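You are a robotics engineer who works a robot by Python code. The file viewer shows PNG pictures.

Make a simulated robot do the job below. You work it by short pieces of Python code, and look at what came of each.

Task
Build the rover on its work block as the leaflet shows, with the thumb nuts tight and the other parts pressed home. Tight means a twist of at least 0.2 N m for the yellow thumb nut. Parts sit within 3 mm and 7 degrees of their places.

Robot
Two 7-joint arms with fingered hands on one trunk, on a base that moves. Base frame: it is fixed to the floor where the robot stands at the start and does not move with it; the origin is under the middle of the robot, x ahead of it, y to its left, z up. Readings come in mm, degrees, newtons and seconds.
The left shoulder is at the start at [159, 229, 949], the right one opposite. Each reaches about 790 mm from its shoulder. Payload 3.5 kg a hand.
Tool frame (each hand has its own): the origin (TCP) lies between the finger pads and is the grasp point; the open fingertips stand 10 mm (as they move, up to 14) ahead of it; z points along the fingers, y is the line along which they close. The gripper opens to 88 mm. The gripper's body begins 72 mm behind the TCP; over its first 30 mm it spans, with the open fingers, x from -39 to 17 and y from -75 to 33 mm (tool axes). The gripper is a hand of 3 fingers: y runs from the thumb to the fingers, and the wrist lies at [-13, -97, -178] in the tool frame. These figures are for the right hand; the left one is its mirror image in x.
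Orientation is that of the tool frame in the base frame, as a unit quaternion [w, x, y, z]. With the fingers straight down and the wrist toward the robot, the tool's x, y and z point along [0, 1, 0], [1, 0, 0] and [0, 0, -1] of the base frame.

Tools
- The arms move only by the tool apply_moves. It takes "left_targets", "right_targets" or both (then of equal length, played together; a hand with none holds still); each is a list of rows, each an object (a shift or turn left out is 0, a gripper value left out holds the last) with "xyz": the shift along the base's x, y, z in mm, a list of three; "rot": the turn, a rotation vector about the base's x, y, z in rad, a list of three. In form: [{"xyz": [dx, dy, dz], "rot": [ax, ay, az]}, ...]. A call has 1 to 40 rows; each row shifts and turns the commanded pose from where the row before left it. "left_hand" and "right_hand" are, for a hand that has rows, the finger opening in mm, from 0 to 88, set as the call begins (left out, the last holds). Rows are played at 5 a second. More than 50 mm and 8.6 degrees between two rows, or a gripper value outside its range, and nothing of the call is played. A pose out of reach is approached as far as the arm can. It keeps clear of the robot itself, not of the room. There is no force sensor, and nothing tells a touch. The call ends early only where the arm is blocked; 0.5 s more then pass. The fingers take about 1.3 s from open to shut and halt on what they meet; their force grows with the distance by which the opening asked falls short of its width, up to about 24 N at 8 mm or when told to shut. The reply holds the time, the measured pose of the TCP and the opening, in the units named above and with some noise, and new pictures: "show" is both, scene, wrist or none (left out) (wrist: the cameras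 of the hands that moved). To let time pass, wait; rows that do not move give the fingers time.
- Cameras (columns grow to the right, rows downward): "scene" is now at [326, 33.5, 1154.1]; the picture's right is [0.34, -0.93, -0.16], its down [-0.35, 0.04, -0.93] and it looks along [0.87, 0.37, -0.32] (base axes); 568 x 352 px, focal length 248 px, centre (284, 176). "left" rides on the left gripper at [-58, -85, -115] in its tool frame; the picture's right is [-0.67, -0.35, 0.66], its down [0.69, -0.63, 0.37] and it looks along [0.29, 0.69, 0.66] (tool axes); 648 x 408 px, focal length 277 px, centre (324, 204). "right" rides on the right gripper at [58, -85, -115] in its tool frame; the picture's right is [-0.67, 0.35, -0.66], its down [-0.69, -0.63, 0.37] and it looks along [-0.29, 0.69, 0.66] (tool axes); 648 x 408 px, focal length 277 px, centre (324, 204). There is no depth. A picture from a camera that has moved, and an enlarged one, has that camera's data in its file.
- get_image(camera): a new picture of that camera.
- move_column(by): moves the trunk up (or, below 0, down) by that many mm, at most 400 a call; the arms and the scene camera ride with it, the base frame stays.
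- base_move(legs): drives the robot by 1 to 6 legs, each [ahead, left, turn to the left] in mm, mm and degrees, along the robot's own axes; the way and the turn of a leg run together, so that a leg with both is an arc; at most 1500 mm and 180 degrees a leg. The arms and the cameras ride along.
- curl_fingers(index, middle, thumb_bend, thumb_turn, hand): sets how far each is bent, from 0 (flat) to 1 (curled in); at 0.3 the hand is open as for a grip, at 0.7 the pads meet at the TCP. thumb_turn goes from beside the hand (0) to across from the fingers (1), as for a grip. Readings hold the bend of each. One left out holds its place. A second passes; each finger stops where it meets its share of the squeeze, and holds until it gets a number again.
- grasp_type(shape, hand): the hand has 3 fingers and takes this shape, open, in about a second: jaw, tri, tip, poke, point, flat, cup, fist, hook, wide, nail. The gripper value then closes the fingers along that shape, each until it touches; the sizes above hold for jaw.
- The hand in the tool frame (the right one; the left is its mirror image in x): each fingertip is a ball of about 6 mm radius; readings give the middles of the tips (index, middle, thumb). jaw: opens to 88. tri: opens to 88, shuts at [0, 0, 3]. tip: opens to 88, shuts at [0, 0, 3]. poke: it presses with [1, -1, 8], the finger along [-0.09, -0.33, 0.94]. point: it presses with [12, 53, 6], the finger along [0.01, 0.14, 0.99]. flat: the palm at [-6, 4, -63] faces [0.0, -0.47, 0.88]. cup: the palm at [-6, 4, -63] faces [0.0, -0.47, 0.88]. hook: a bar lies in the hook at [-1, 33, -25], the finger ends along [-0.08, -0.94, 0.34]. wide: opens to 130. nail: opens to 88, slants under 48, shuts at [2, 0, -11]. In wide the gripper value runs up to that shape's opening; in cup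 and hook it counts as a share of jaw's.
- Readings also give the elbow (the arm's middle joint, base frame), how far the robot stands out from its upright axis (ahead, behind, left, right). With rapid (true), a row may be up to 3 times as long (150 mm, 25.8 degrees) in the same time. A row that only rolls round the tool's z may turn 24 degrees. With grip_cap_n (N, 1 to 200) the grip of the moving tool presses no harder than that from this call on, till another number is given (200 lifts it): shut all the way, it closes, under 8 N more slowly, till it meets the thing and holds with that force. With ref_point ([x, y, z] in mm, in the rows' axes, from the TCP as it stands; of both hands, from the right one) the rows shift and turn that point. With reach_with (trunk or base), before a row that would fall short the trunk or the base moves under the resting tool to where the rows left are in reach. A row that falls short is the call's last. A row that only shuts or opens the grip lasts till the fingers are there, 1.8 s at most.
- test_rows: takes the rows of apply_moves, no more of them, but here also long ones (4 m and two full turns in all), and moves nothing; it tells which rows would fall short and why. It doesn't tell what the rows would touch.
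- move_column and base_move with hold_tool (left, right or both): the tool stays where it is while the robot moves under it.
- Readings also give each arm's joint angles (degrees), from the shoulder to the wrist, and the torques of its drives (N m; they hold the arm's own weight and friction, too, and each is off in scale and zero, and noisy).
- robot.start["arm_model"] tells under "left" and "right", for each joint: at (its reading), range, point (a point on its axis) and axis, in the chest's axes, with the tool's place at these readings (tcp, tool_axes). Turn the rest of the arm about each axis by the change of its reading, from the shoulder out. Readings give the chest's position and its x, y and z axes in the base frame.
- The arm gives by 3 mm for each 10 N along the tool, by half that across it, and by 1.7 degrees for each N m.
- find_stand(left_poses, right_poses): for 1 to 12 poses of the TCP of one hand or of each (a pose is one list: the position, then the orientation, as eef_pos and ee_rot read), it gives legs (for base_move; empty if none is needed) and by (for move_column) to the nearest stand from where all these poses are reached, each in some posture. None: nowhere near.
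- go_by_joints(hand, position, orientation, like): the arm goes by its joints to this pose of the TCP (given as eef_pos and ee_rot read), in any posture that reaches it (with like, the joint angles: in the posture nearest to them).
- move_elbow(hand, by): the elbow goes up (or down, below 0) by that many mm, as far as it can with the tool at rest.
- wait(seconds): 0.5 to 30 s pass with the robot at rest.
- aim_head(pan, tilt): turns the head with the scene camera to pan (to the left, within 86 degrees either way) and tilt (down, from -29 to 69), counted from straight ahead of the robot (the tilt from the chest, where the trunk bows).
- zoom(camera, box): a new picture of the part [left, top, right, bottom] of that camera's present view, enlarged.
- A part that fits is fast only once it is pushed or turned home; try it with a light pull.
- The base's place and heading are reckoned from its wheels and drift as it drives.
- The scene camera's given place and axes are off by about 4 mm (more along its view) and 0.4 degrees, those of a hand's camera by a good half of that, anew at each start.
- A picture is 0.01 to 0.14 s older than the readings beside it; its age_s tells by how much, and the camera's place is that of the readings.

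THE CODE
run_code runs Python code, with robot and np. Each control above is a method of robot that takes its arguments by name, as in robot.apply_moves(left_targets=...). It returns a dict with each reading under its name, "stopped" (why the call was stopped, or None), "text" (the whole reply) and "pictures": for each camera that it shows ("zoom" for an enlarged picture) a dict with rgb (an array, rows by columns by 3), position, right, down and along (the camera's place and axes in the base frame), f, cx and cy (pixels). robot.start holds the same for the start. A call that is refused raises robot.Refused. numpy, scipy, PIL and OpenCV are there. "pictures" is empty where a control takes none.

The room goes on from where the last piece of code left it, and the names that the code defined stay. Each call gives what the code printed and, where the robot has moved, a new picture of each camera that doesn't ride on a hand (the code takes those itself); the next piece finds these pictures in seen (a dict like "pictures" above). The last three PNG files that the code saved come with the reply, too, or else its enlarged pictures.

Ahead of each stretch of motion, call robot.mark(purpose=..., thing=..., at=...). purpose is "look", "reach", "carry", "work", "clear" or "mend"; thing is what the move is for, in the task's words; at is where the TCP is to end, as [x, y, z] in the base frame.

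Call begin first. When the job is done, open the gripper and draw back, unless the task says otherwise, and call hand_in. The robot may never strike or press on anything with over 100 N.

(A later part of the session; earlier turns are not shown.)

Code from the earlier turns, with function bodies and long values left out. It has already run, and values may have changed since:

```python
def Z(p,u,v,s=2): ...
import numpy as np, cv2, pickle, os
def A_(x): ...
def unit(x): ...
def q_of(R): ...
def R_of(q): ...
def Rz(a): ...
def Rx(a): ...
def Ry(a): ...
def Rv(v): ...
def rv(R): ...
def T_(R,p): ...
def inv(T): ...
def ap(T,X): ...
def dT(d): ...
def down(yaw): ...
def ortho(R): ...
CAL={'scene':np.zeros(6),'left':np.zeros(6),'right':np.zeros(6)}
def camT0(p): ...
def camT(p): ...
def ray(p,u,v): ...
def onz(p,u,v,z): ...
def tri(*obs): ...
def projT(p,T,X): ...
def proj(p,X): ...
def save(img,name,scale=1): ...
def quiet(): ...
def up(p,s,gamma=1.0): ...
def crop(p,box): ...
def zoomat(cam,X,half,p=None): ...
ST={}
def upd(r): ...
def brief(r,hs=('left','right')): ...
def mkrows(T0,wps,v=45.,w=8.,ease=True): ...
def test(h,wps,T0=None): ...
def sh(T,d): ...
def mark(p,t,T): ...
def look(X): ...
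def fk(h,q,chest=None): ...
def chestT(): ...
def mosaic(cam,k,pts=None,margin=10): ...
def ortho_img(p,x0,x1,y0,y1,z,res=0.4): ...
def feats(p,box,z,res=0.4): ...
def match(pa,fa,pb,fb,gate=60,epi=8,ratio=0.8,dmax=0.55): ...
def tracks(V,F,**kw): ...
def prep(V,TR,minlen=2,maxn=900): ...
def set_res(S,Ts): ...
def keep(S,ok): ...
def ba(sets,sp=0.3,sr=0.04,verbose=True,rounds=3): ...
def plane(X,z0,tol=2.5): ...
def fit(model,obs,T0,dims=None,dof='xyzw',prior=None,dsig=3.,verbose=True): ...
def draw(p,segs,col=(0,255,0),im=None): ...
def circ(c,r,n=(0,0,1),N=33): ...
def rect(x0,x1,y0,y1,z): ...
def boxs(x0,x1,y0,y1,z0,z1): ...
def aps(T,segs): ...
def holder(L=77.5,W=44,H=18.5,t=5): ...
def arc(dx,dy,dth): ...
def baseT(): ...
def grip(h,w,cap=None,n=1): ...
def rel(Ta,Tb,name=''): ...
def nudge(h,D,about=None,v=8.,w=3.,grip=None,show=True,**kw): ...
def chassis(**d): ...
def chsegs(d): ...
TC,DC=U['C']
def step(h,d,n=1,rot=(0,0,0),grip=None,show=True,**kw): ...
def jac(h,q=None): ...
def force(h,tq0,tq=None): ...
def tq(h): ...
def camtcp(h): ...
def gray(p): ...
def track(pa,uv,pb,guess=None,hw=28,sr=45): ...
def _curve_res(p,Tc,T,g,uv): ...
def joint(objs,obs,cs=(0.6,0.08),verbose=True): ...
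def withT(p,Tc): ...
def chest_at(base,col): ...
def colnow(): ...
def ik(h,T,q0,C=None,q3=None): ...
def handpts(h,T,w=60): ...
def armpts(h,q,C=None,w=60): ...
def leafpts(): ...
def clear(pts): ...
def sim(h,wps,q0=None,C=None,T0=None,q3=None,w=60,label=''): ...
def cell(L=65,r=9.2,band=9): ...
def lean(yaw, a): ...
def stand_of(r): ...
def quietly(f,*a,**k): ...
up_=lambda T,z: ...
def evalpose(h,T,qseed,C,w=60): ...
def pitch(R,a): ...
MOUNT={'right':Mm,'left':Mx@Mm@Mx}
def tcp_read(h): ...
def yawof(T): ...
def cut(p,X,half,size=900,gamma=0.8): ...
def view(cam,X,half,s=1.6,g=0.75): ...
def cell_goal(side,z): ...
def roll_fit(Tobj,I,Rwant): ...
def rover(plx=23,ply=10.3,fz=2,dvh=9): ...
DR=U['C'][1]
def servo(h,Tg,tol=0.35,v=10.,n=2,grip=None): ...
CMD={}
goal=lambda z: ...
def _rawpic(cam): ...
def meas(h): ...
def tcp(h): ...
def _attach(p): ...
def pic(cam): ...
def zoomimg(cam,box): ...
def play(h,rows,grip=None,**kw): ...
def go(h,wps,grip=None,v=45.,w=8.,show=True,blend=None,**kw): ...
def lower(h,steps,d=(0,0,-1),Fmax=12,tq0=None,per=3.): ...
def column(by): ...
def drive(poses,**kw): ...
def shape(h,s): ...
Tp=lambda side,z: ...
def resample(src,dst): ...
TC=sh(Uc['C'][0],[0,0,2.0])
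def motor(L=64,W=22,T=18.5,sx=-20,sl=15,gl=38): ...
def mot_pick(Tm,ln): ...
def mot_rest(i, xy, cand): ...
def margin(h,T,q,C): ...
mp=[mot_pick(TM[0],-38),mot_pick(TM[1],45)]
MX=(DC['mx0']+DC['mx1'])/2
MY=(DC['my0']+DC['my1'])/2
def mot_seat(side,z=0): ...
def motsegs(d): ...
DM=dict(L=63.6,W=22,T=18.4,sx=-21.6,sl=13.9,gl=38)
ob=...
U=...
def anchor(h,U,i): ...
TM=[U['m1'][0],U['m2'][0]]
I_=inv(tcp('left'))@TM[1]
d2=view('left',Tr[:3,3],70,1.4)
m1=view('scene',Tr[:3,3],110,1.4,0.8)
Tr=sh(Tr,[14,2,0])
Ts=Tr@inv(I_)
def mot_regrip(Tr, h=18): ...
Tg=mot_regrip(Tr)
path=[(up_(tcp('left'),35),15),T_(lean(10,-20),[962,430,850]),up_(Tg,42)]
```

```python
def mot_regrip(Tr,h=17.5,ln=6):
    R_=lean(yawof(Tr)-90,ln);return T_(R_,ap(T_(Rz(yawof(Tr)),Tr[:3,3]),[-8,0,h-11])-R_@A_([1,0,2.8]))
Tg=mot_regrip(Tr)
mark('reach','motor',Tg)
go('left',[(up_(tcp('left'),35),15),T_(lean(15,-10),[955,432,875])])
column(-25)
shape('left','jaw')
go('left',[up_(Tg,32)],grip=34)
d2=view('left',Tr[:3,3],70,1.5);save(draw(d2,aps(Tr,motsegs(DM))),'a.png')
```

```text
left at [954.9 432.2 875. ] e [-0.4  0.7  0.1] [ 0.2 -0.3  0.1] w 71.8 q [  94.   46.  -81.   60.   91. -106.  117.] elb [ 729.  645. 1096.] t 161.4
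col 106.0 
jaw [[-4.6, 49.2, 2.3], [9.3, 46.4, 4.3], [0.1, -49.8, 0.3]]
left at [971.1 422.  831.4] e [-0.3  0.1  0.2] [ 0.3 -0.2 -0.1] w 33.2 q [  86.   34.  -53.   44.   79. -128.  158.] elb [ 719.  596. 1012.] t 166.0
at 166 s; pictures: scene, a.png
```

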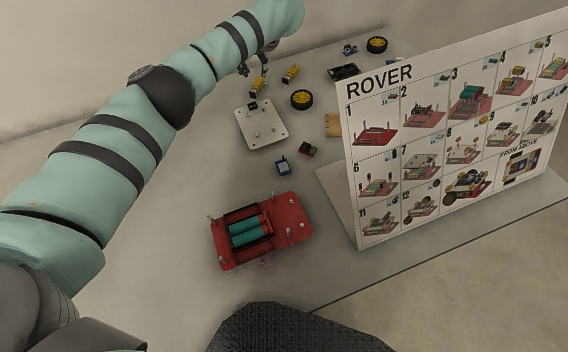

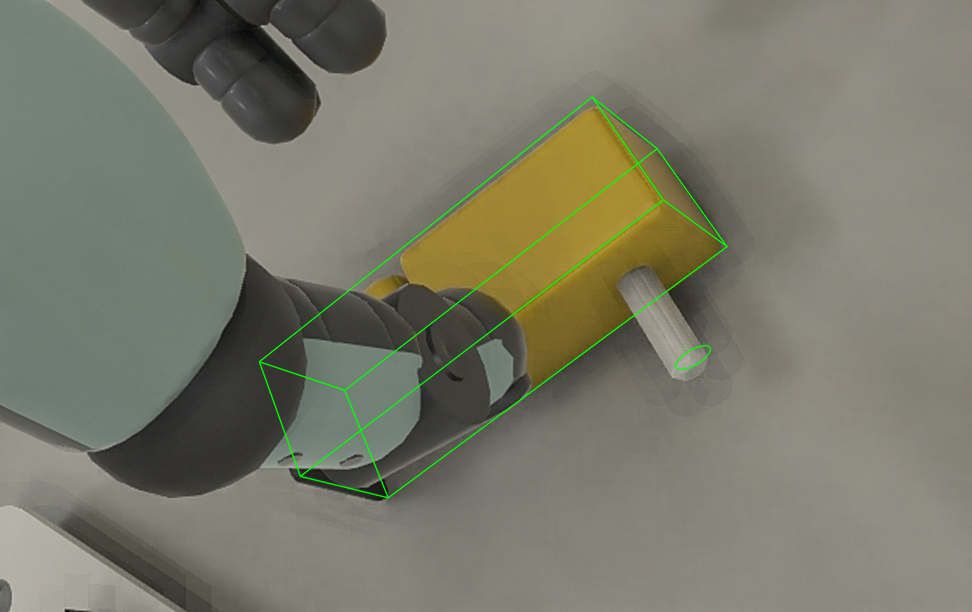

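```python
Tr=sh(Tr,[-0.9,0,0]);Tg=mot_regrip(Tr)
go('left',[(up_(Tg,14),12),(Tg,8)])
grip('left',0,22)
Im=inv(tcp('left'))@Tr
mark('carry','motor',mot_seat(1))
go('left',[(up_(tcp('left'),30),15),T_(lean(10,5),[900,450,890])])
column(60)
Tq=mot_seat(1)@inv(Im);print(Tq.round(2))
path=[T_(lean(-70,5),[780,520,930]),T_(lean(-140,5),[660,545,910]),up_(Tq,65),(up_(Tq,16),18)]
sim('left',path+[Tq])
d2=view('left',tcp('left')[:3,3],60,1.5);save(draw(d2,aps(tcp('left')@Im,motsegs(DM))),'a.png')
```

```text
left at [970.2 422.  799.4] e [-0.8  0.5  0.8] [ 0.4 -0.  -0.1] w 33.2 q [  84.   32.  -54.   42.   76. -122.  156.] elb [714. 592. 998.] t 167.1
width 12.4 tips [[-5.2, 11.7, 2.9], [9.3, 13.7, 3.1], [0.2, -14.2, 1.6]] pos [968.7, 422.2, 800.5] None
left at [900.1 450.1 890.2] e [0.2 0.2 0.4] [-0.  -0.   0.4] w 11.8 q [  74.   59.  -45.   97.   85. -123.  132.] elb [ 743.  740. 1015.] t 171.4
col 166.0 
[[  0.06  -1.    -0.   599.93]
 [ -0.99  -0.06   0.11 554.58]
 [ -0.11  -0.    -0.99 830.59]
 [  0.     0.     0.     1.  ]]
 q [ 55.  86. -48. 114. 104. -56.  24.] err 0 margin 30(j4) leaf/wall/table [140. 123. 178.] elbow [ 681.  892. 1132.]
 q [ 55.  78. -48. 115. 143. -85. -36.] err 0 margin 21(j5) leaf/wall/table [135. 229. 158.] elbow [ 694.  867. 1102.]
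 q [  56.   65.  -48.  119.  151. -112.  -38.] err 0 margin 13(j5) leaf/wall/table [123. 264. 143.] elbow [ 706.  815. 1056.]
 q [  50.   60.  -48.  116.  143. -112.  -42.] err 0 margin 21(j5) leaf/wall/table [129. 279.  94.] elbow [ 694.  816. 1021.]
 q [  48.   59.  -48.  115.  141. -112.  -43.] err 0 margin 23(j5) leaf/wall/table [132. 283.  78.] elbow [ 690.  816. 1010.]
at 173 s; pictures: scene, a.png
```

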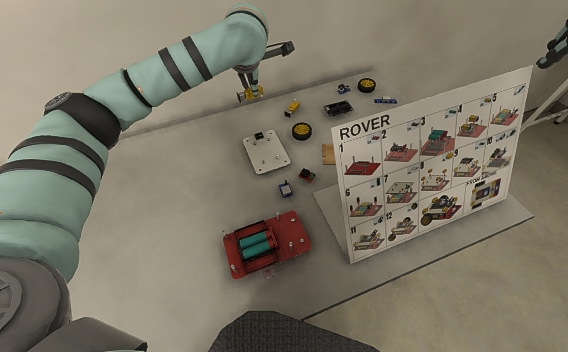

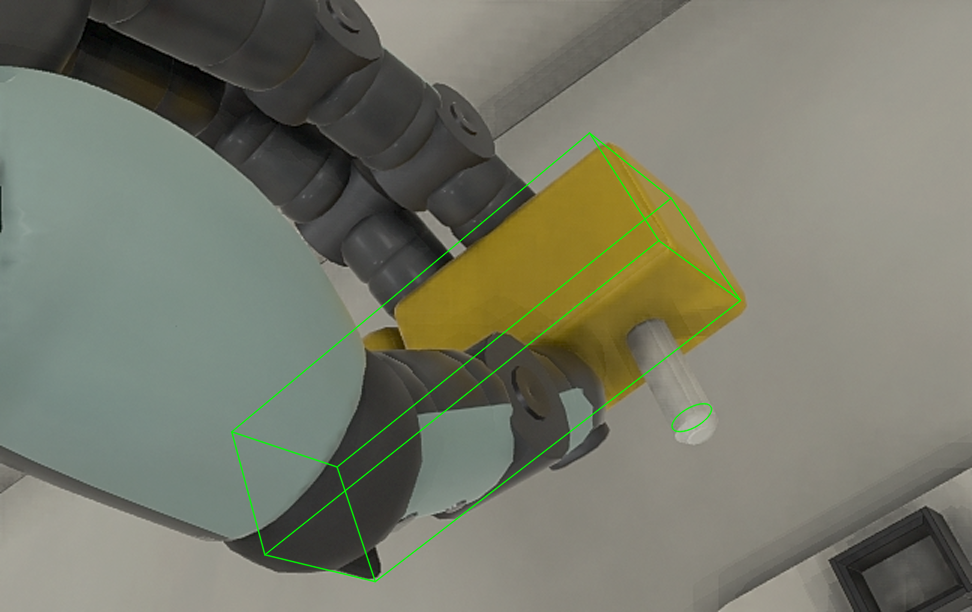

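```python
go('left',path)
Xs=mot_seat(1,5)[:3,3]
c1=view('scene',Xs+[-10,0,0],85,2);save(c1,'a.png')
d2=view('left',Xs,65,2);save(d2,'b.png')
```

```text
left at [600.1 554.9 847.9] e [0.6 0.9 3.8] [ 0.5  0.1 -0.1] w 11.5 q [  47.   58.  -43.  117.  145. -118.  -36.] elb [ 688.  815. 1007.] t 179.1
at 179 s; pictures: scene, a.png, b.png
```

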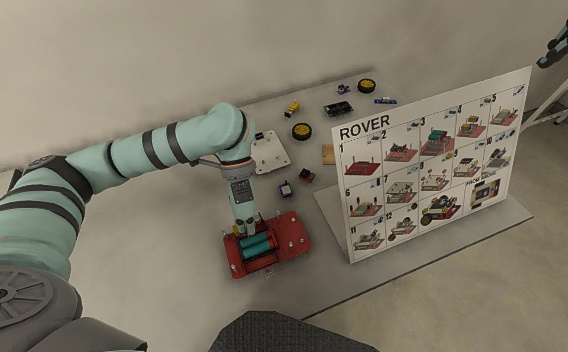

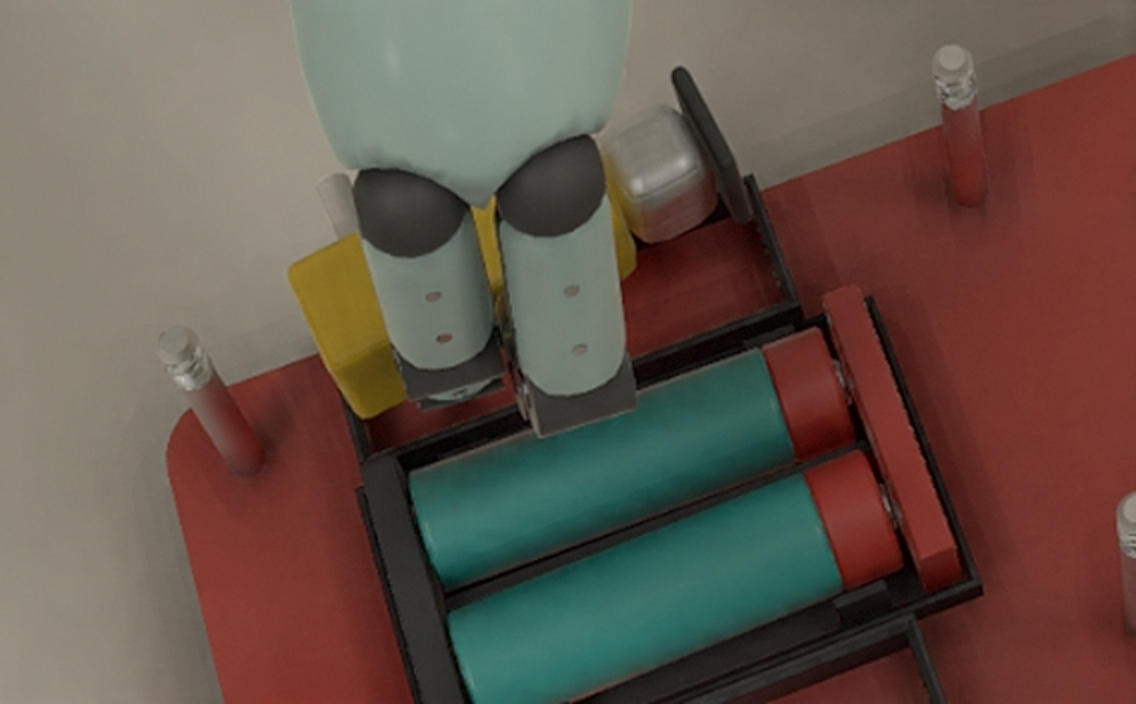

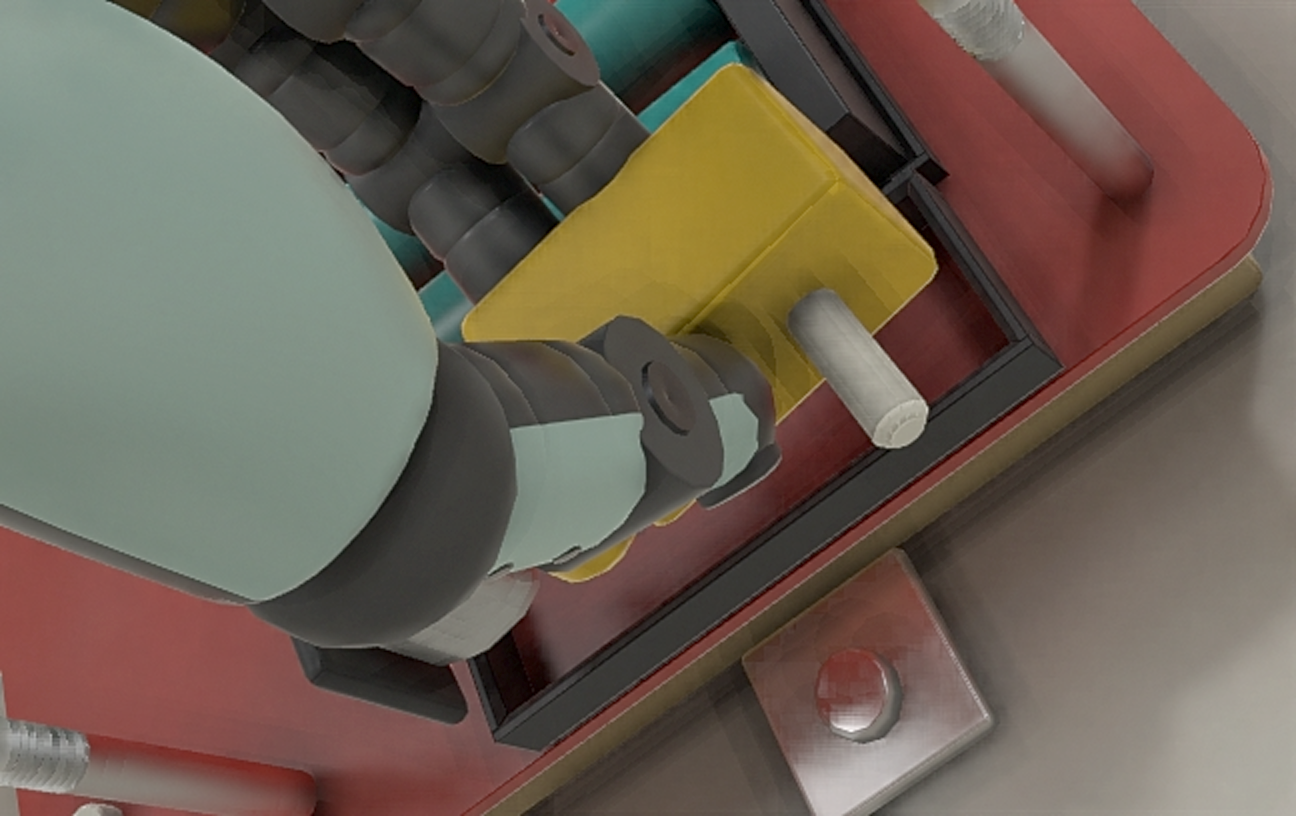

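```python
o1={'C':{'srL':(177,343),'sfL':(952,59),'mfoL':(752,175),'mfiL':(800,307),'hfL':(872,296),'hfR':(985,587),'HrtoL':(857,285),'hrL':(356,489)},
 'm':{'c-t':(678,65),'c+b':(745,226),'g-t':(287,267),'g+b':(362,421),'shaft':(331,178)}}
o2={'C':{'mroL':(1033,339),'mrobL':(1063,368),'mfoL':(495,741),'mfobL':(541,751),'mriL':(912,170),'hrL':(930,154),'HbtoL':(848,114)},
 'm':{'g-b':(740,58),'g-t':(838,181),'g+t':(942,269),'shaft':(903,425),'m-b':(457,323),'c+t':(465,728),'c-t':(303,685),'e-t':[(760,254),(700,314)]}}
U=joint({'C':dict(m=rover(**DR),T=TC,prior=[3,3,2,.2,.2,1]),'m':dict(m=motor,dims=DM,dsig=.5,T=tcp('left')@Im)},[(c1,o1),(d2,o2)])
TC=U['C'][0];D=inv(TC)@U['m'][0]@inv(T_(Rx(-90),[0,0,0]));print(D[:3,3]-[MX,MY,11],np.degrees(rv(D[:3,:3])))
S=aps(TC,chsegs(DC))+aps(U['m'][0],motsegs(U['m'][1]))
save(np.hstack([draw(withT(c1,U['cams'][0]),S)[:500,150:900],cv2.resize(draw(withT(d2,U['cams'][1]),S),(794,500),interpolation=cv2.INTER_AREA)]),'a.png')
```

```text
C [564.5  536.09 808.6 ] [  0.21   0.21 -86.46] sd [0.9  0.92 0.91 0.18 0.14 0.12] 
m [603.47 547.49 841.25] [-88.18  -1.11 -79.31] sd [0.9  0.9  0.92 0.6  0.2  0.28] {'L': 63.17, 'W': 21.52, 'T': 17.84, 'sx': -21.3, 'sl': 14.09, 'gl': 35.43}
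 rms 0.39 [('l1.g-b', 0.87), ('l1.c-t', 0.81), ('s0.hfR', 0.76)] cam dev [1.05 1.5 ]
[-1.65  2.4  21.47] [ 1.66 -1.2   7.18]
at 179 s; pictures: a.png
```

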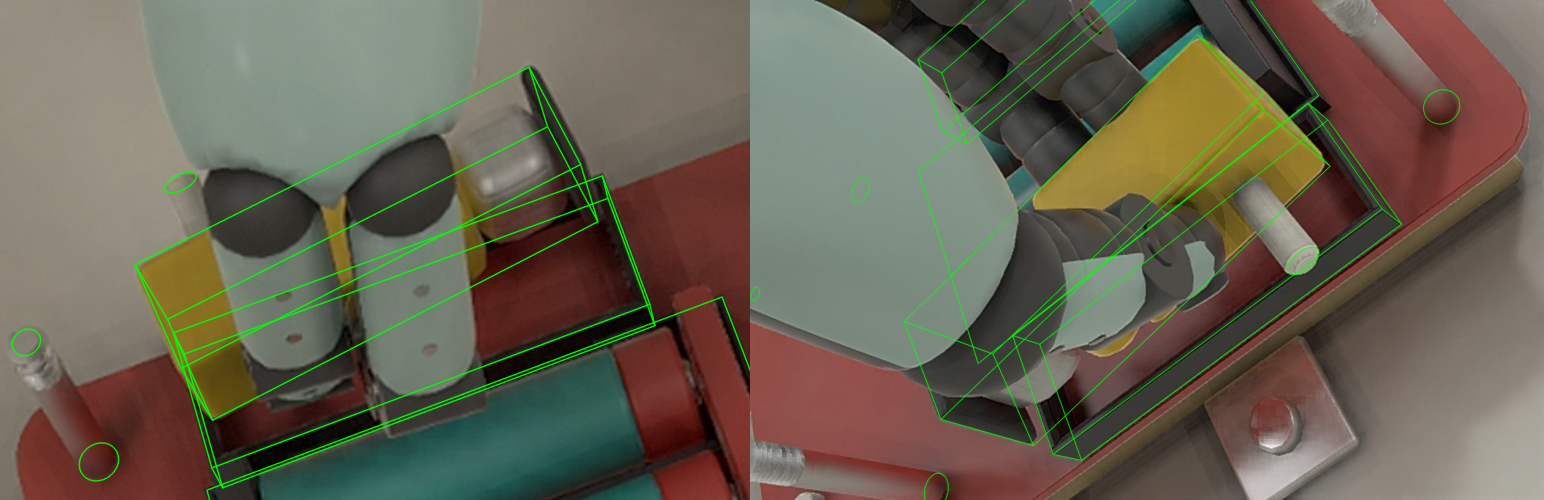

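```python
Tn=anchor('left',U,1);Im=inv(Tn)@U['m'][0];DM=dict(DM,L=63.4,W=21.8,T=18.1,gl=35.6)
go('left',[mot_seat(1,10.5)@inv(Im)],v=6,w=3)
c1=view('scene',Xs+[-10,0,0],85,2)
d2=view('left',Xs,65,2)
S=aps(TC,chsegs(DC))+aps(tcp('left')@Im,motsegs(DM))
save(c1,'a.png');save(d2,'b.png')
```

```text
anchor shift [-1.41  0.67  0.95]
left at [597.8 554.2 838.2] e [ 1.9 -1.2  1. ] [ 0.  -0.1 -0. ] w 11.2 q [  49.   56.  -47.  113.  148. -123.  -40.] elb [ 691.  799. 1004.] t 180.5
at 180 s; pictures: scene, a.png, b.png
```

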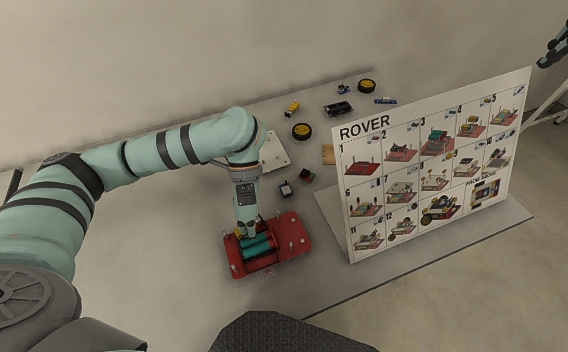

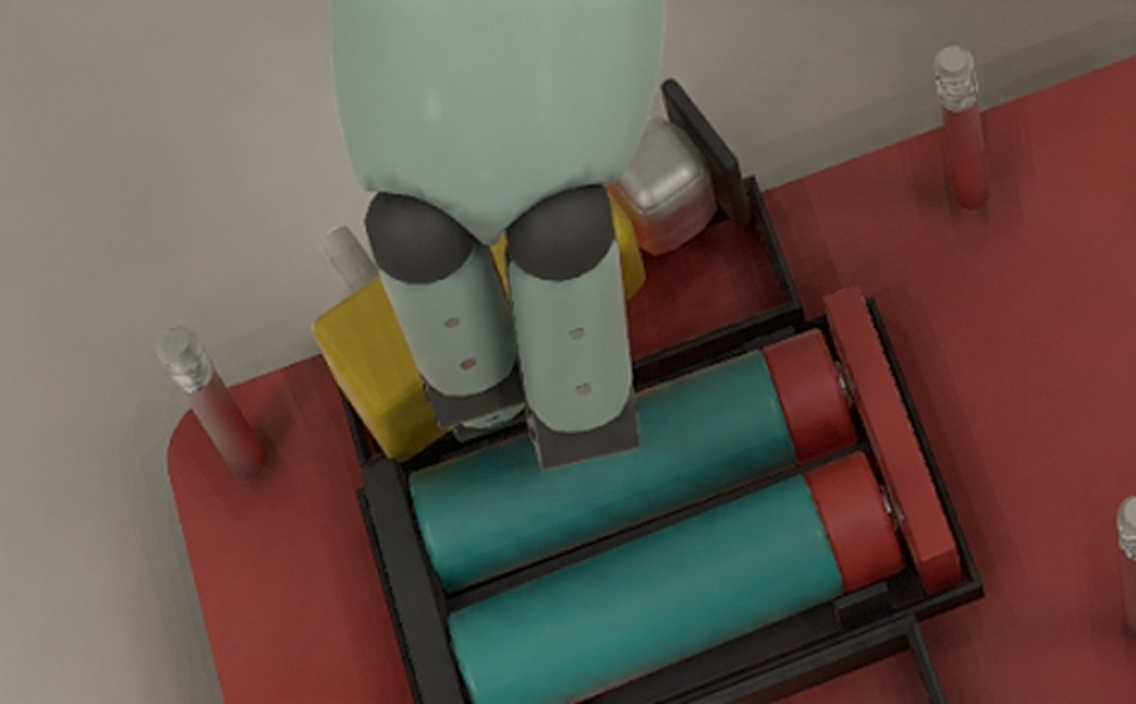

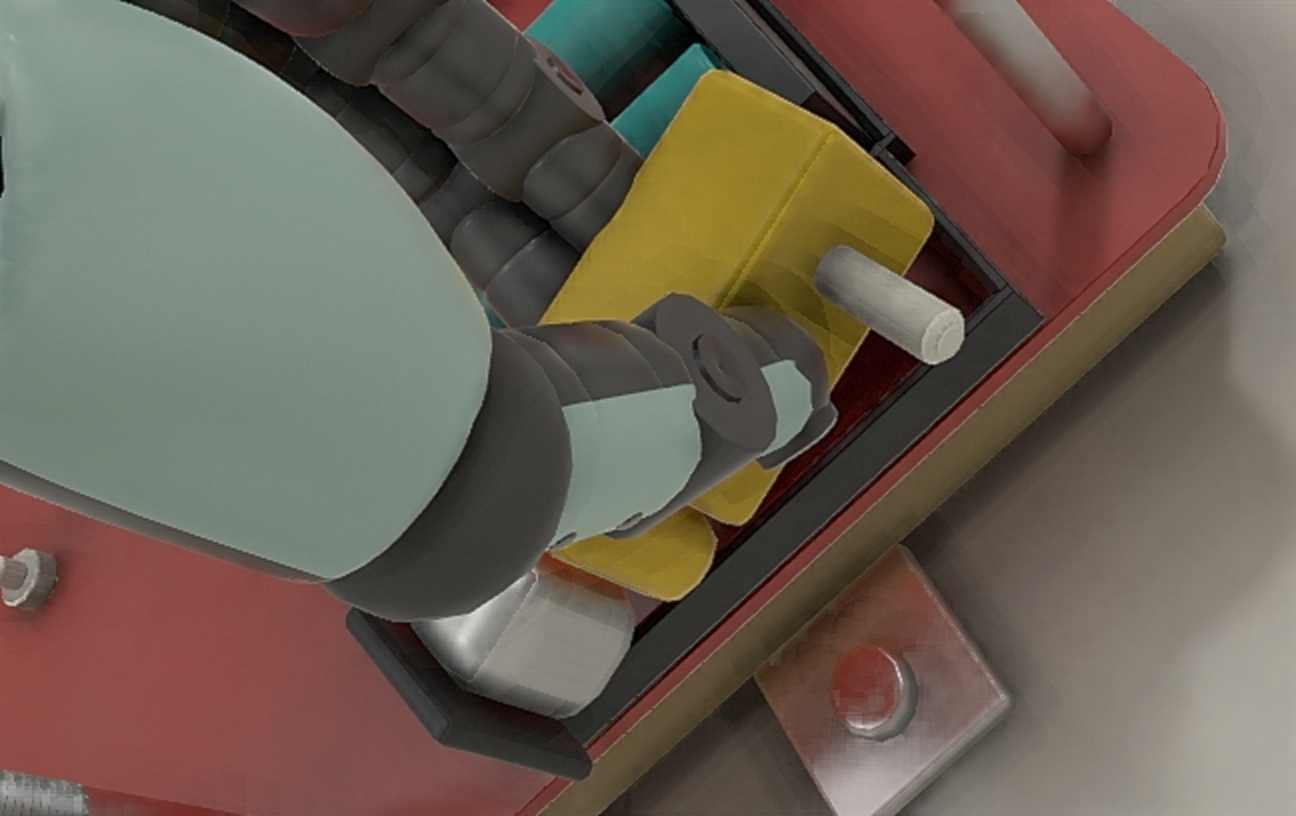

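```python
print(ST['left_fingertips'],ST['left_bend'])
o1={'C':{'srL':(177,344),'sfL':(954,60),'mfoL':(754,176),'mfiL':(802,309),'hfL':(873,298),'hfR':(986,589),'HrtoL':(858,287),'hrL':(356,490)},
 'm':{'c-t':(668,77),'c+b':(744,230),'g-t':(311,325),'g+b':(398,464),'shaft':(333,234)}}
o2={'C':{'mroL':(1007,287),'mrobL':(1044,319),'hrL':(894,135),'pR':(-4,570)},
 'm':{'g-b':(714,65),'g-t':(832,131),'g+t':(938,216),'shaft':(945,337),'c+t':(593,782),'c-t':(440,740),'c-b':(343,612),'m+t':(742,529)}}
o2['C'].pop('pR')
U=joint({'C':dict(m=rover(**DR),T=TC,prior=[1,1,1,.2,.2,.3]),'m':dict(m=motor(**DM),T=tcp('left')@Im)},[(c1,o1),(d2,o2)])
D=inv(U['C'][0])@U['m'][0]@inv(T_(Rx(-90),[0,0,0]));print(D[:3,3]-[MX,MY,11],np.degrees(rv(D[:3,:3])))
Tn=U['cams'][1]@inv(dT(CAL['left']))@inv(MOUNT['left'])
print('tips in motor frame',ap(inv(U['m'][0])@Tn,ST['left_fingertips']))
quiet()
```

```text
[[-0.7, 12.9, 3.6], [9.0, 9.5, 1.8], [-5.8, -12.8, 2.2]] [0.64, 0.68, 0.64, 0.98]
C [563.84 536.02 808.4 ] [  0.28   0.2  -86.56] sd [0.65 0.7  0.69 0.18 0.17 0.15] 
m [603.38 547.11 830.34] [-87.67   0.73 -70.49] sd [0.65 0.7  0.71 0.51 0.21 0.29] 
 rms 0.46 [('s0.g-t', 0.99), ('s0.c+b', 0.91), ('s0.hfR', 0.74)] cam dev [1.18 0.65]
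[-1.32  2.91 10.71] [ 1.9   0.9  16.05]
tips in motor frame [[-15.08  -5.96 -14.  ]
 [ -4.68  -6.48 -14.73]
 [ -9.41  -6.32  11.62]]
at 180 s; pictures: q.png
```

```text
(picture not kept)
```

```python
mark('mend','motor',tcp('left'))
r=upd(robot.apply_moves(left_targets=[{'xyz':[0,0,0]}]*4,grip_cap_n=8));print(r['left_fingertips'],r['left_gripper_width'],r['left_bend'])
r=upd(robot.wait(seconds=0.5));print(r['left_fingertips'],r['left_gripper_width'])
c1=view('scene',Xs+[-10,0,0],85,2)
d2=view('left',Xs,65,2)
save(c1,'a.png');save(d2,'b.png')
```

```text
[[-4.6, 11.9, 3.7], [8.8, 12.7, 3.0], [0.0, -13.7, 2.5]] 14.0 [0.64, 0.64, 0.63, 1.0]
[[-5.6, 12.2, 3.1], [8.8, 12.7, 3.0], [0.0, -14.7, 2.1]] 14.0
at 182 s; pictures: scene, a.png, b.png
```

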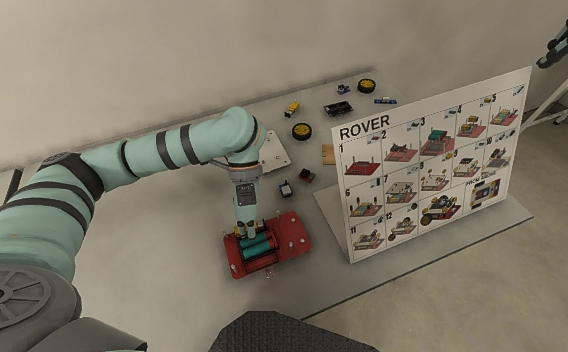

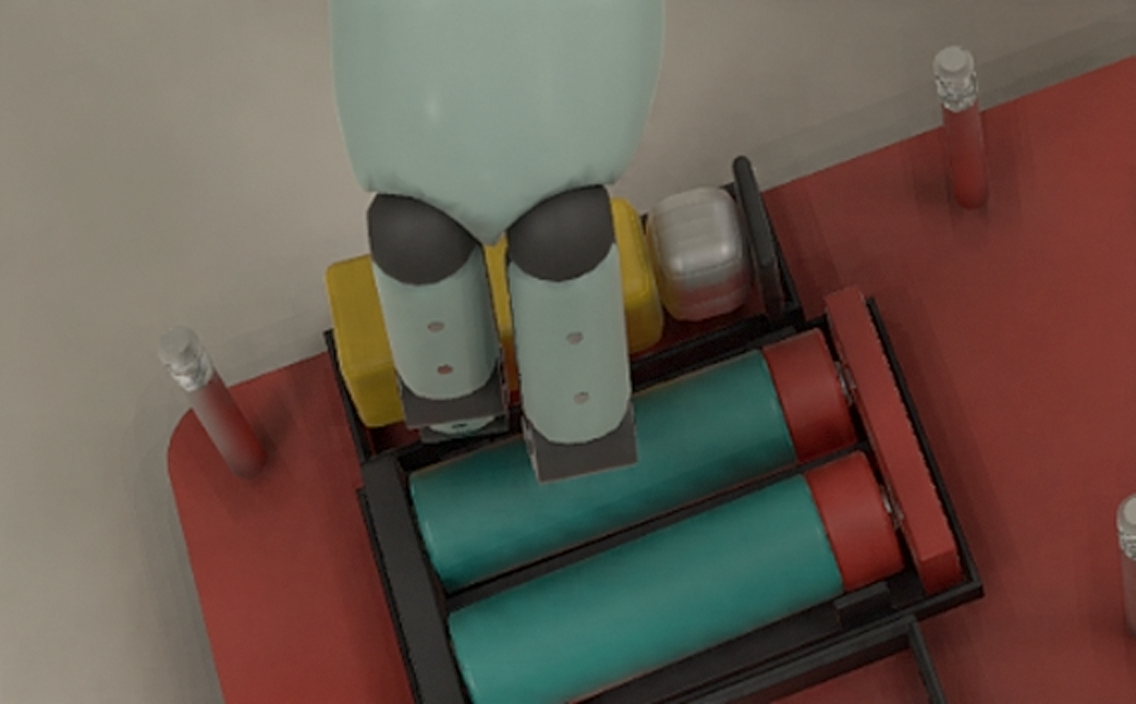

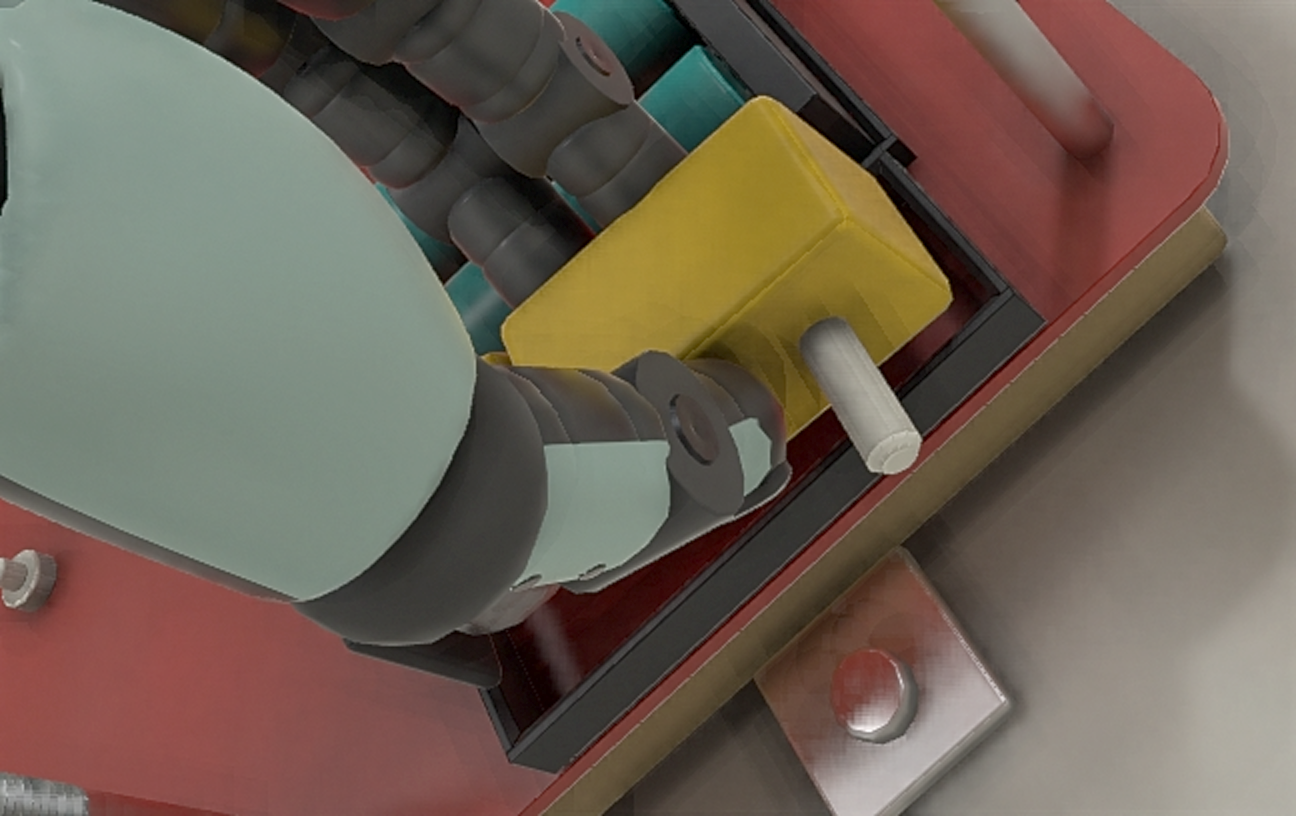

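```python
o1['m']={'c-t':(739,154),'c+b':(779,322),'g-t':(325,265),'g+b':(367,429)}
o2={'C':{'mroL':(1008,290),'mrobL':(1046,322),'hrL':(895,136),'mfoL':(506,761),'mfobL':(557,773),'mriL':(880,152)},
 'm':{'g-b':(764,91),'g-t':(845,218),'g+t':(958,298),'shaft':(895,453),'c+t':(499,690),'c-t':(341,645),'m-b':(497,327),'e-t':[(760,290),(700,345)]}}
U=joint({'C':dict(m=rover(**DR),T=TC,prior=[1,1,1,.2,.2,.3]),'m':dict(m=motor(**DM),T=tcp('left')@Im)},[(c1,o1),(d2,o2)])
D=inv(U['C'][0])@U['m'][0]@inv(T_(Rx(-90),[0,0,0]));print(D[:3,3]-[MX,MY,11],np.degrees(rv(D[:3,:3])))
quiet()
```

```text
C [564.02 535.98 808.58] [  0.34   0.19 -86.57] sd [0.65 0.68 0.69 0.19 0.14 0.11] 
m [599.35 545.   829.71] [-87.79   2.45 -91.73] sd [0.66 0.7  0.69 0.46 0.18 0.29] 
 rms 0.35 [('s0.hfR', 0.72), ('s0.c-t', 0.68), ('l1.g+t', 0.67)] cam dev [1.53 0.83]
[ 0.49 -1.39  9.9 ] [ 1.99  2.14 -5.21]
at 182 s; pictures: q.png
```

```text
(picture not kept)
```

```python
TC=U['C'][0];Tn=anchor('left',U,1);Im=inv(Tn)@U['m'][0]
mark('carry','motor',mot_seat(1))
go('left',[mot_seat(1,9.6)@inv(Im)],v=6,w=3)
tq0,s=lower('left',[3,3,3,3],Fmax=7);print(ST['left_fingertips'])
d2=view('left',Xs,65,1.6);save(draw(d2,aps(mot_seat(1),motsegs(DM))+aps(TC,chsegs(DC))[1:7]),'b.png')
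```

```text
anchor shift [-0.29  0.26  0.79]
left at [598.3 555.2 838.4] e [ 1.3 -1.1  0.9] [ 0.  -0.1 -0.2] w 14.0 q [  45.   57.  -43.  114.  147. -119.  -41.] elb [684. 814. 998.] t 183.1
 cmd 3.0 lag 0.7 F [-0.2  0.8  0.8] w 14.1
 cmd 6.0 lag 1.6 F [-0.8  0.2 -0.1] w 14.1
 cmd 9.0 lag 2.2 F [-0.7  1.4 -3.7] w 14.1
 cmd 12.0 lag 4.0 F [-1.4  1.2 -8.1] w 14.3
[[-5.6, 12.2, 3.1], [8.4, 11.0, 2.0], [0.2, -14.8, 2.6]]
at 186 s; pictures: scene, b.png
```

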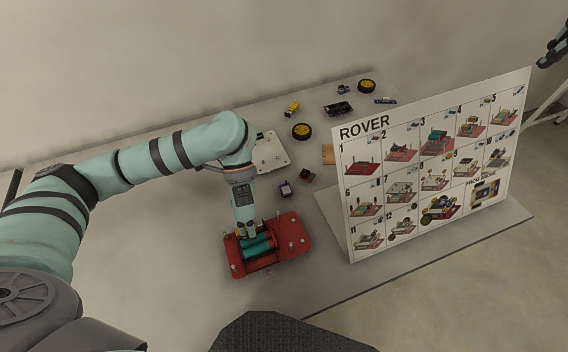

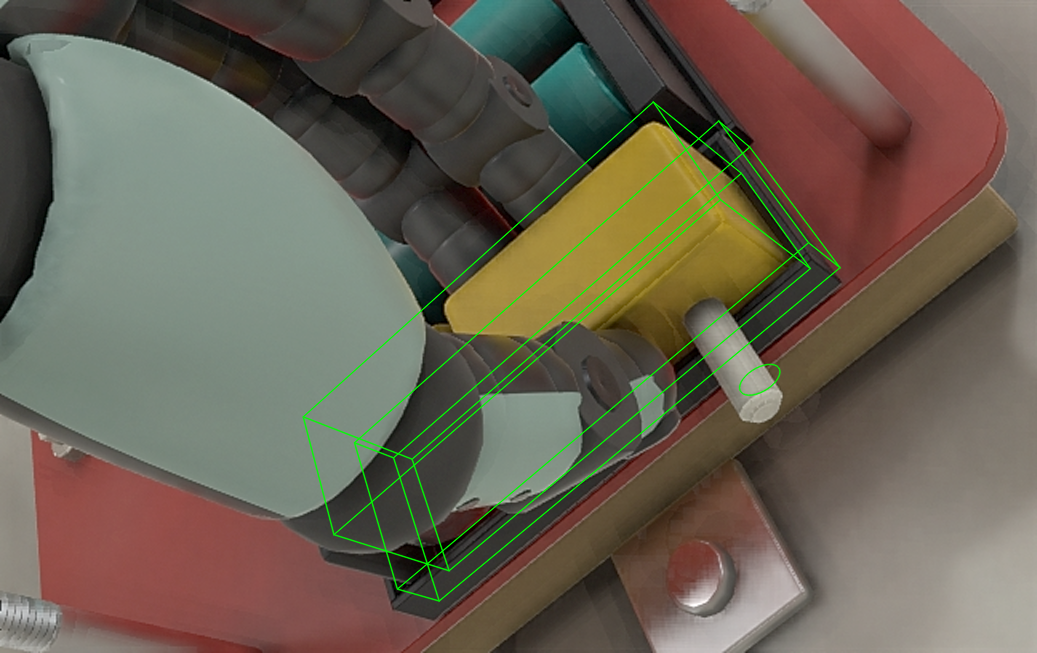

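```python
def press_pose(X,yaw,ln=0): return T_(lean(yaw,ln),X)@T_(np.eye(3),[-1.5,0,0])
mark('work','motor',mot_seat(1,16))
step('left',[0,0,2.5],1,show=False)
grip('left',19.5)
Tp_=press_pose(ap(TC,[MX-6,MY,22+7+6]),yawof(TC)-90)
go('left',[(up_(tcp('left'),10),6),Tp_],v=10)
grip('left',0,10)
tq0,s=lower('left',[7,4,3,2],Fmax=17)
step('left',[0,0,s+5],3,show=False)
d2=view('left',Xs,65,2);save(d2,'b.png')
c1=view('scene',Xs+[-10,0,0],85,1.5);save(c1,'a.png')
```

```text
width 19.0 tips [[-5.2, 14.1, 2.6], [9.4, 12.5, 2.2], [0.1, -18.0, 2.9]] pos [600.3, 556.1, 829.4] None
left at [600.2 553.  843.8] e [1.4 0.1 0.4] [-0.2  0.1 -0.2] w 19.9 q [  41.   58.  -37.  119.  141. -115.  -44.] elb [676. 833. 996.] t 188.8
width 0.1 tips [[-5.2, 1.1, 2.1], [8.8, 1.3, 1.4], [1.5, -4.9, 2.2]] pos [601.5, 552.6, 846.0] None
 cmd 7.0 lag 4.7 F [ -1.4  -1.  -10.2] w 0.1
 cmd 11.0 lag 8.9 F [ -3.   -2.  -19.6] w 0.1
at 195 s; pictures: scene, b.png, a.png
```

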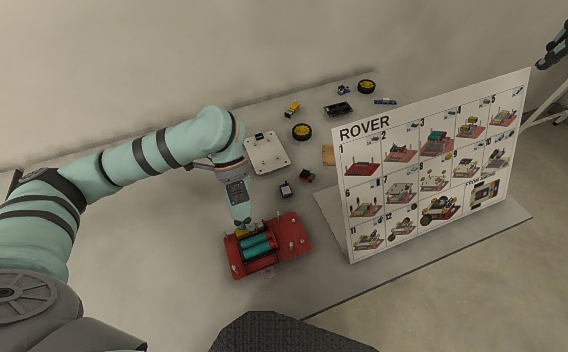

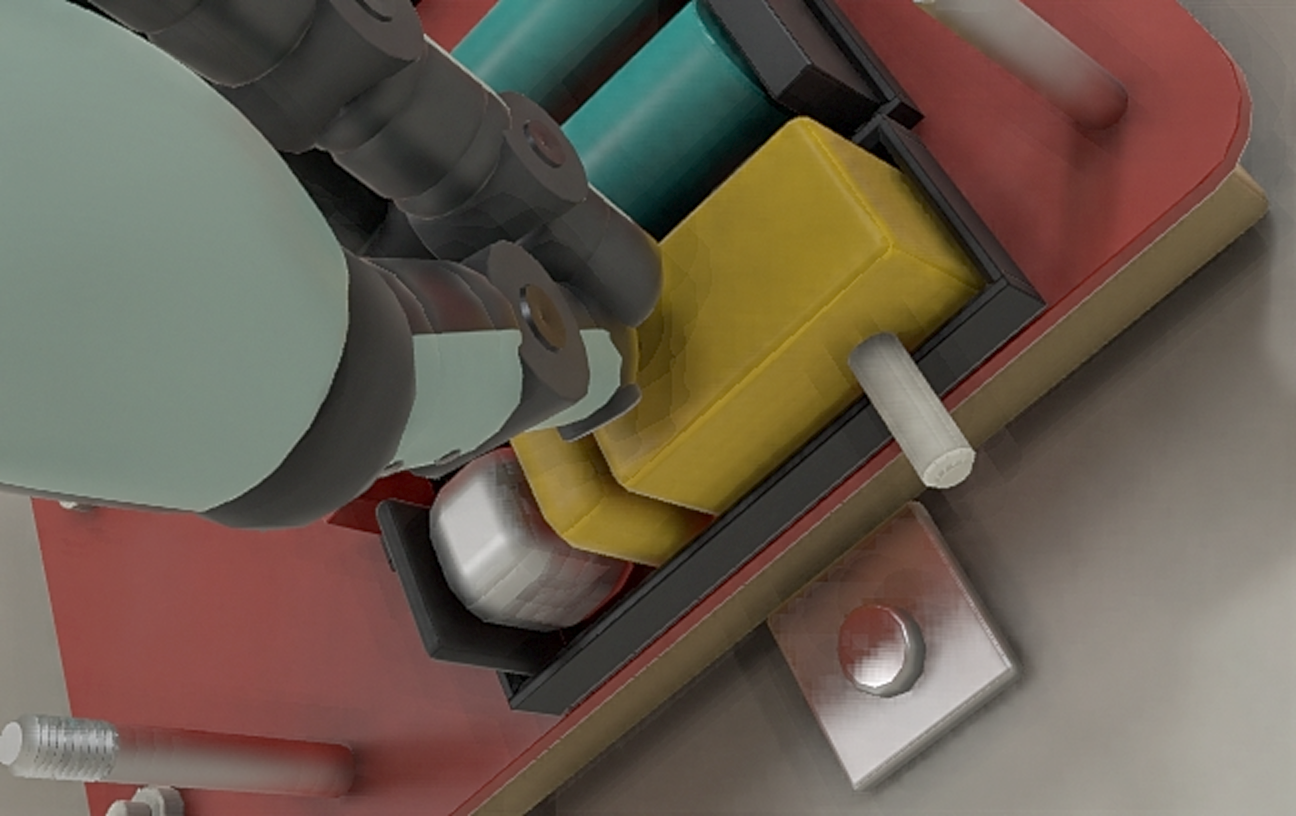

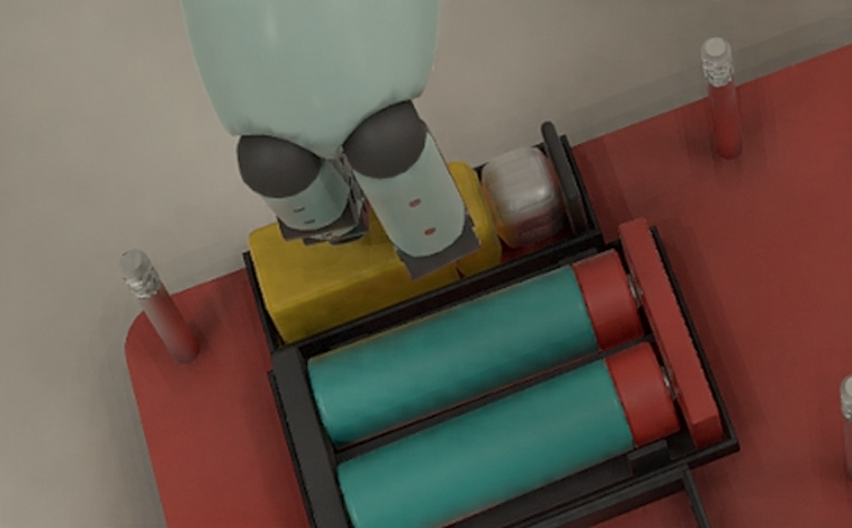

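```python
o2={'C':{'mroL':(1006,277),'mrobL':(1046,303),'hrL':(902,99),'mfoL':(510,707),'mfobL':(563,715),'sfL':(8,743),'HbtoL':(811,65),'HbtiL':(779,102)},
 'm':{'g-b':(802,112),'g-t':(892,250),'shaft':(950,468),'c-t':(432,657),'c-b':(376,502),'m-t':(626,490),'e-t':[(800,326),(700,410)]}}
U=joint({'C':dict(m=rover(**DR),T=TC,prior=[1,1,1,.2,.2,.3]),'m':dict(m=motor(**DM),T=mot_seat(1),prior=[.6,4,.4,2,1,2])},[(d2,o2)])
D=inv(U['C'][0])@U['m'][0]@inv(T_(Rx(-90),[0,0,0]));print(D[:3,3]-[MX,MY,11],np.degrees(rv(D[:3,:3])))
mp[0]=mot_pick(TM[0],-40)
mark('reach','motor',mp[0])
go('left',[(up_(tcp('left'),40),20),T_(lean(-120,0),[760,500,935])],grip=60)
column(-58)
shape('left','tip')
path=[T_(lean(-65,-25),[920,380,880]),up_(mp[0],32)]
sim('left',path+[mp[0]]);test('left',path+[mp[0]]);quiet()
```

```text
C [563.99 536.25 809.17] [  0.46   0.17 -86.41] sd [0.53 0.47 0.78 0.19 0.18 0.17] 
m [600.63 545.6  820.01] [-89.2    0.25 -86.87] sd [0.49 0.91 0.37 0.87 0.28 0.48] 
 rms 0.33 [('l0.m-t', 0.63), ('l0.e-t', 0.59), ('l0.mroL', 0.41)] cam dev [1.16]
[ 0.38 -0.09 -0.48] [ 0.34  0.08 -0.46]
left at [760.5 500.1 935.3] e [1.5 0.2 0.9] [ 0.1 -0.  -0.4] w 57.9 q [ 51.  65. -28.  99. 133. -95. -20.] elb [ 699.  832. 1056.] t 198.3
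col 108.0 
tip [[0.3, 47.0, 3.2], [7.2, -3.2, -37.3], [-0.5, -49.7, 0.7]]
 q [ 67.  44. -30.  86.  63. -91.  26.] err 0 margin 40(j4) leaf/wall/table [167. 121. 117.] elbow [725. 696. 957.]
 q [ 78.  20. -30.  44.  23. -78.  28.] err 0 margin 42(j4) leaf/wall/table [124.  57.  61.] elbow [681. 563. 958.]
 q [ 77.  18. -30.  40.  18. -72.  28.] err 0 margin 38(j4) leaf/wall/table [126.  57.  29.] elbow [673. 558. 950.]
every row is in reach
left fingertips at the last pose, as now bent (base frame): [[1012.0, 283.0, 789.0], [963.0, 307.0, 826.0], [947.0, 355.0, 790.0]]
at 201 s; pictures: scene, q.png
```

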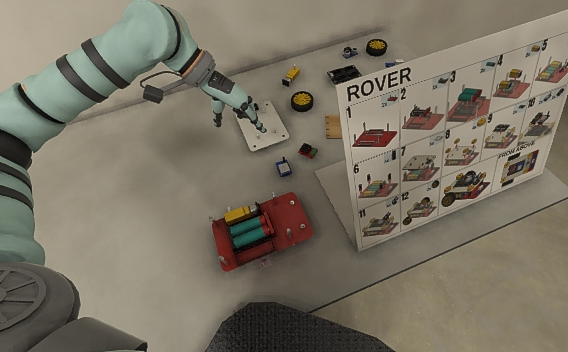

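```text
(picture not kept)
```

```python
mp[0]=mot_pick(TM[0],-37)
go('left',[T_(lean(-65,-25),[920,380,880]),up_(mp[0],30)],grip=77)
d2=view('left',TM[0][:3,3],70,1.5);save(d2,'a.png')
I_=inv(mp[0])@TM[0]
for psi in (-35,-25):
    Tr=mot_rest(0,(962,428),psi+180);Ts=Tr@inv(I_)
    sim('left',[up_(mp[0],25),up_(Ts,25),Ts,up_(Ts,35),up_(mot_regrip(Tr),35),mot_regrip(Tr)])
```

```text
left at [979.7 317.9 821.5] e [ 0.1 -3.2 -1.6] [-0.  -0.4 -0.5] w 75.0 q [ 83.  29. -55.  48.  44. -76.  39.] elb [702. 584. 991.] t 206.5
 q [ 84.  28. -55.  45.  43. -74.  38.] err 0 margin 43(j4) leaf/wall/table [133.  57.  55.] elbow [702. 577. 989.]
 q [ 66.  58. -55.  49. 157. -51.   1.] err 0 margin 7(j5) leaf/wall/table [161.  22.  40.] elbow [732. 754. 983.]
 q [ 65.  55. -55.  44. 159. -52.  -4.] err 0 margin 5(j5) leaf/wall/table [297.  22.  15.] elbow [730. 743. 970.]
 q [ 67.  59. -55.  50. 156. -51.   2.] err 0 margin 8(j5) leaf/wall/table [303.  22.  50.] elbow [733. 758. 988.]
 q [  87.   33.  -55.   42.   79. -124.  156.] err 0 margin 16(j7) leaf/wall/table [158.  28.  51.] elbow [ 717.  592. 1017.]
 q [  85.   31.  -55.   38.   74. -118.  153.] err 0 margin 19(j7) leaf/wall/table [156.  53.  47.] elbow [ 710.  586. 1001.]
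 q [ 84.  28. -55.  45.  43. -74.  38.] err 0 margin 43(j4) leaf/wall/table [133.  57.  55.] elbow [702. 577. 989.]
 q [ 62.  64. -55.  63. 143. -32.  11.] err 0 margin 21(j5) leaf/wall/table [160.  29.  40.] elbow [727. 788. 986.]
 q [ 60.  61. -55.  60. 146. -32.   5.] err 0 margin 18(j5) leaf/wall/table [311.  29.  15.] elbow [725. 780. 973.]
 q [ 62.  65. -55.  65. 142. -33.  13.] err 0 margin 22(j5) leaf/wall/table [315.  29.  50.] elbow [728. 790. 992.]
 q [  92.   26.  -55.   24.   78. -122.  157.] err 0 margin 11(j7) leaf/wall/table [128.  31.  51.] elbow [ 697.  552. 1030.]
 q [  92.   20.  -55.   11.   70. -110.  149.] err 1 margin 9(j4) leaf/wall/table [103.  59.  47.] elbow [ 678.  527. 1022.]
at 206 s; pictures: scene, a.png
```

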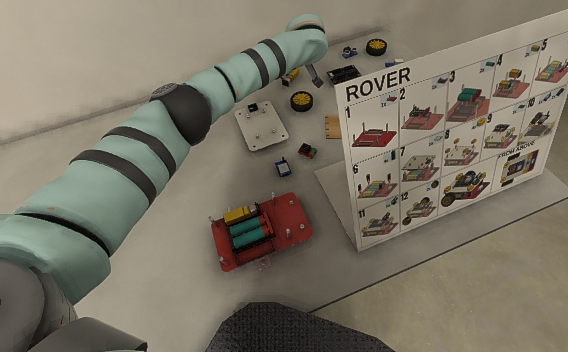

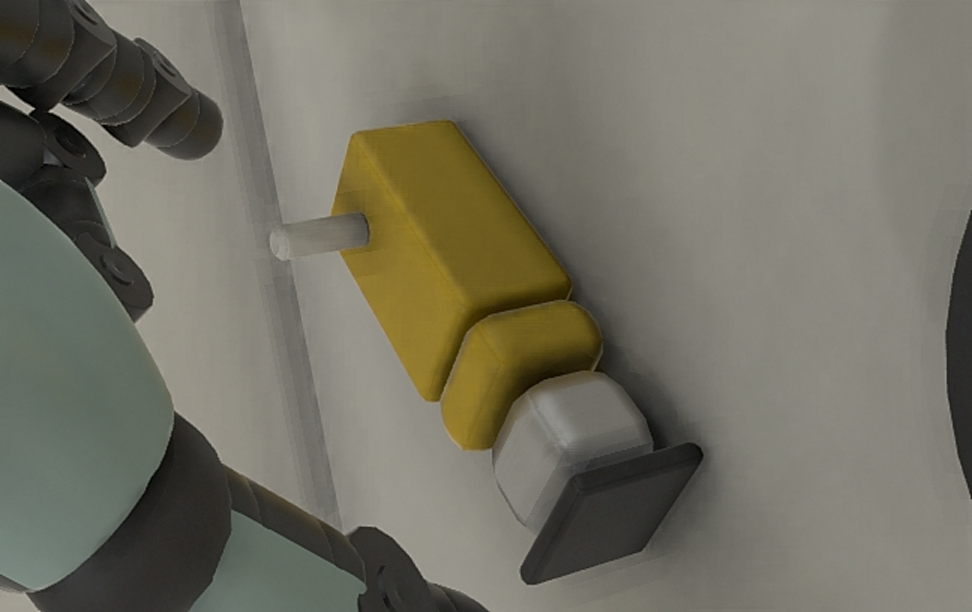

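```python
o={'g+t':(352,130),'g+b':(455,118),'c+t':(580,484),'c+b':(708,448),'c-t':(522,588),'c-b':(643,551),'shaft':(277,243),'m-t':(428,405)}
U=joint({'m':dict(m=motor(**DM),T=TM[0],dof='xyzw',prior=[5,5,1,9,9,5])},[(d2,{'m':o})]);anchor('left',U,0);TM[0]=U['m'][0]
mp[0]=mot_pick(TM[0],-38)
go('left',[(up_(mp[0],14),12),(mp[0],8)])
grip('left',0,12)
I_=inv(tcp('left'))@TM[0];Tr=mot_rest(0,(963,428),149);Tr[2,3]=TM[0][2,3]-9.1+10.9;Ts=Tr@inv(I_)
mark('work','motor',Ts)
go('left',[(up_(tcp('left'),22),12),up_(Ts,28),(up_(Ts,7),10)])
d2=view('left',Tr[:3,3],70,1.3);save(draw(d2,aps(up_(Tr,7),motsegs(DM))),'a.png')
m1=view('scene',Tr[:3,3],110,1.4,0.8);save(draw(m1,aps(up_(Tr,7),motsegs(DM))),'b.png')
```

```text
m [979.01 322.9  789.59] [  0.     0.   131.81] sd [1.09 1.11 0.93 0.31] 
 rms 0.4 [('l0.c-t', 0.61), ('l0.m-t', 0.55), ('l0.shaft', 0.45)] cam dev [0.87]
anchor shift [ 0.21 -0.53 -0.66]
left at [977.5 321.  793. ] e [-1.7  0.2 -1.3] [-0.2  0.2  0.2] w 75.0 q [ 82.  27. -56.  46.  41. -74.  41.] elb [700. 582. 981.] t 207.6
width 62.1 tips [[0.7, 34.7, 3.9], [7.7, -2.7, -45.8], [0.1, -37.4, 3.2]] pos [976.0, 321.3, 791.6] None
left at [965.7 430.8 801.1] e [1.8 0.1 0.8] [0.1 0.4 0.2] w 60.7 q [ 52.  45. -12.  54. 112. -62.  22.] elb [702. 746. 911.] t 213.7
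at 214 s; pictures: scene, a.png, b.png
```

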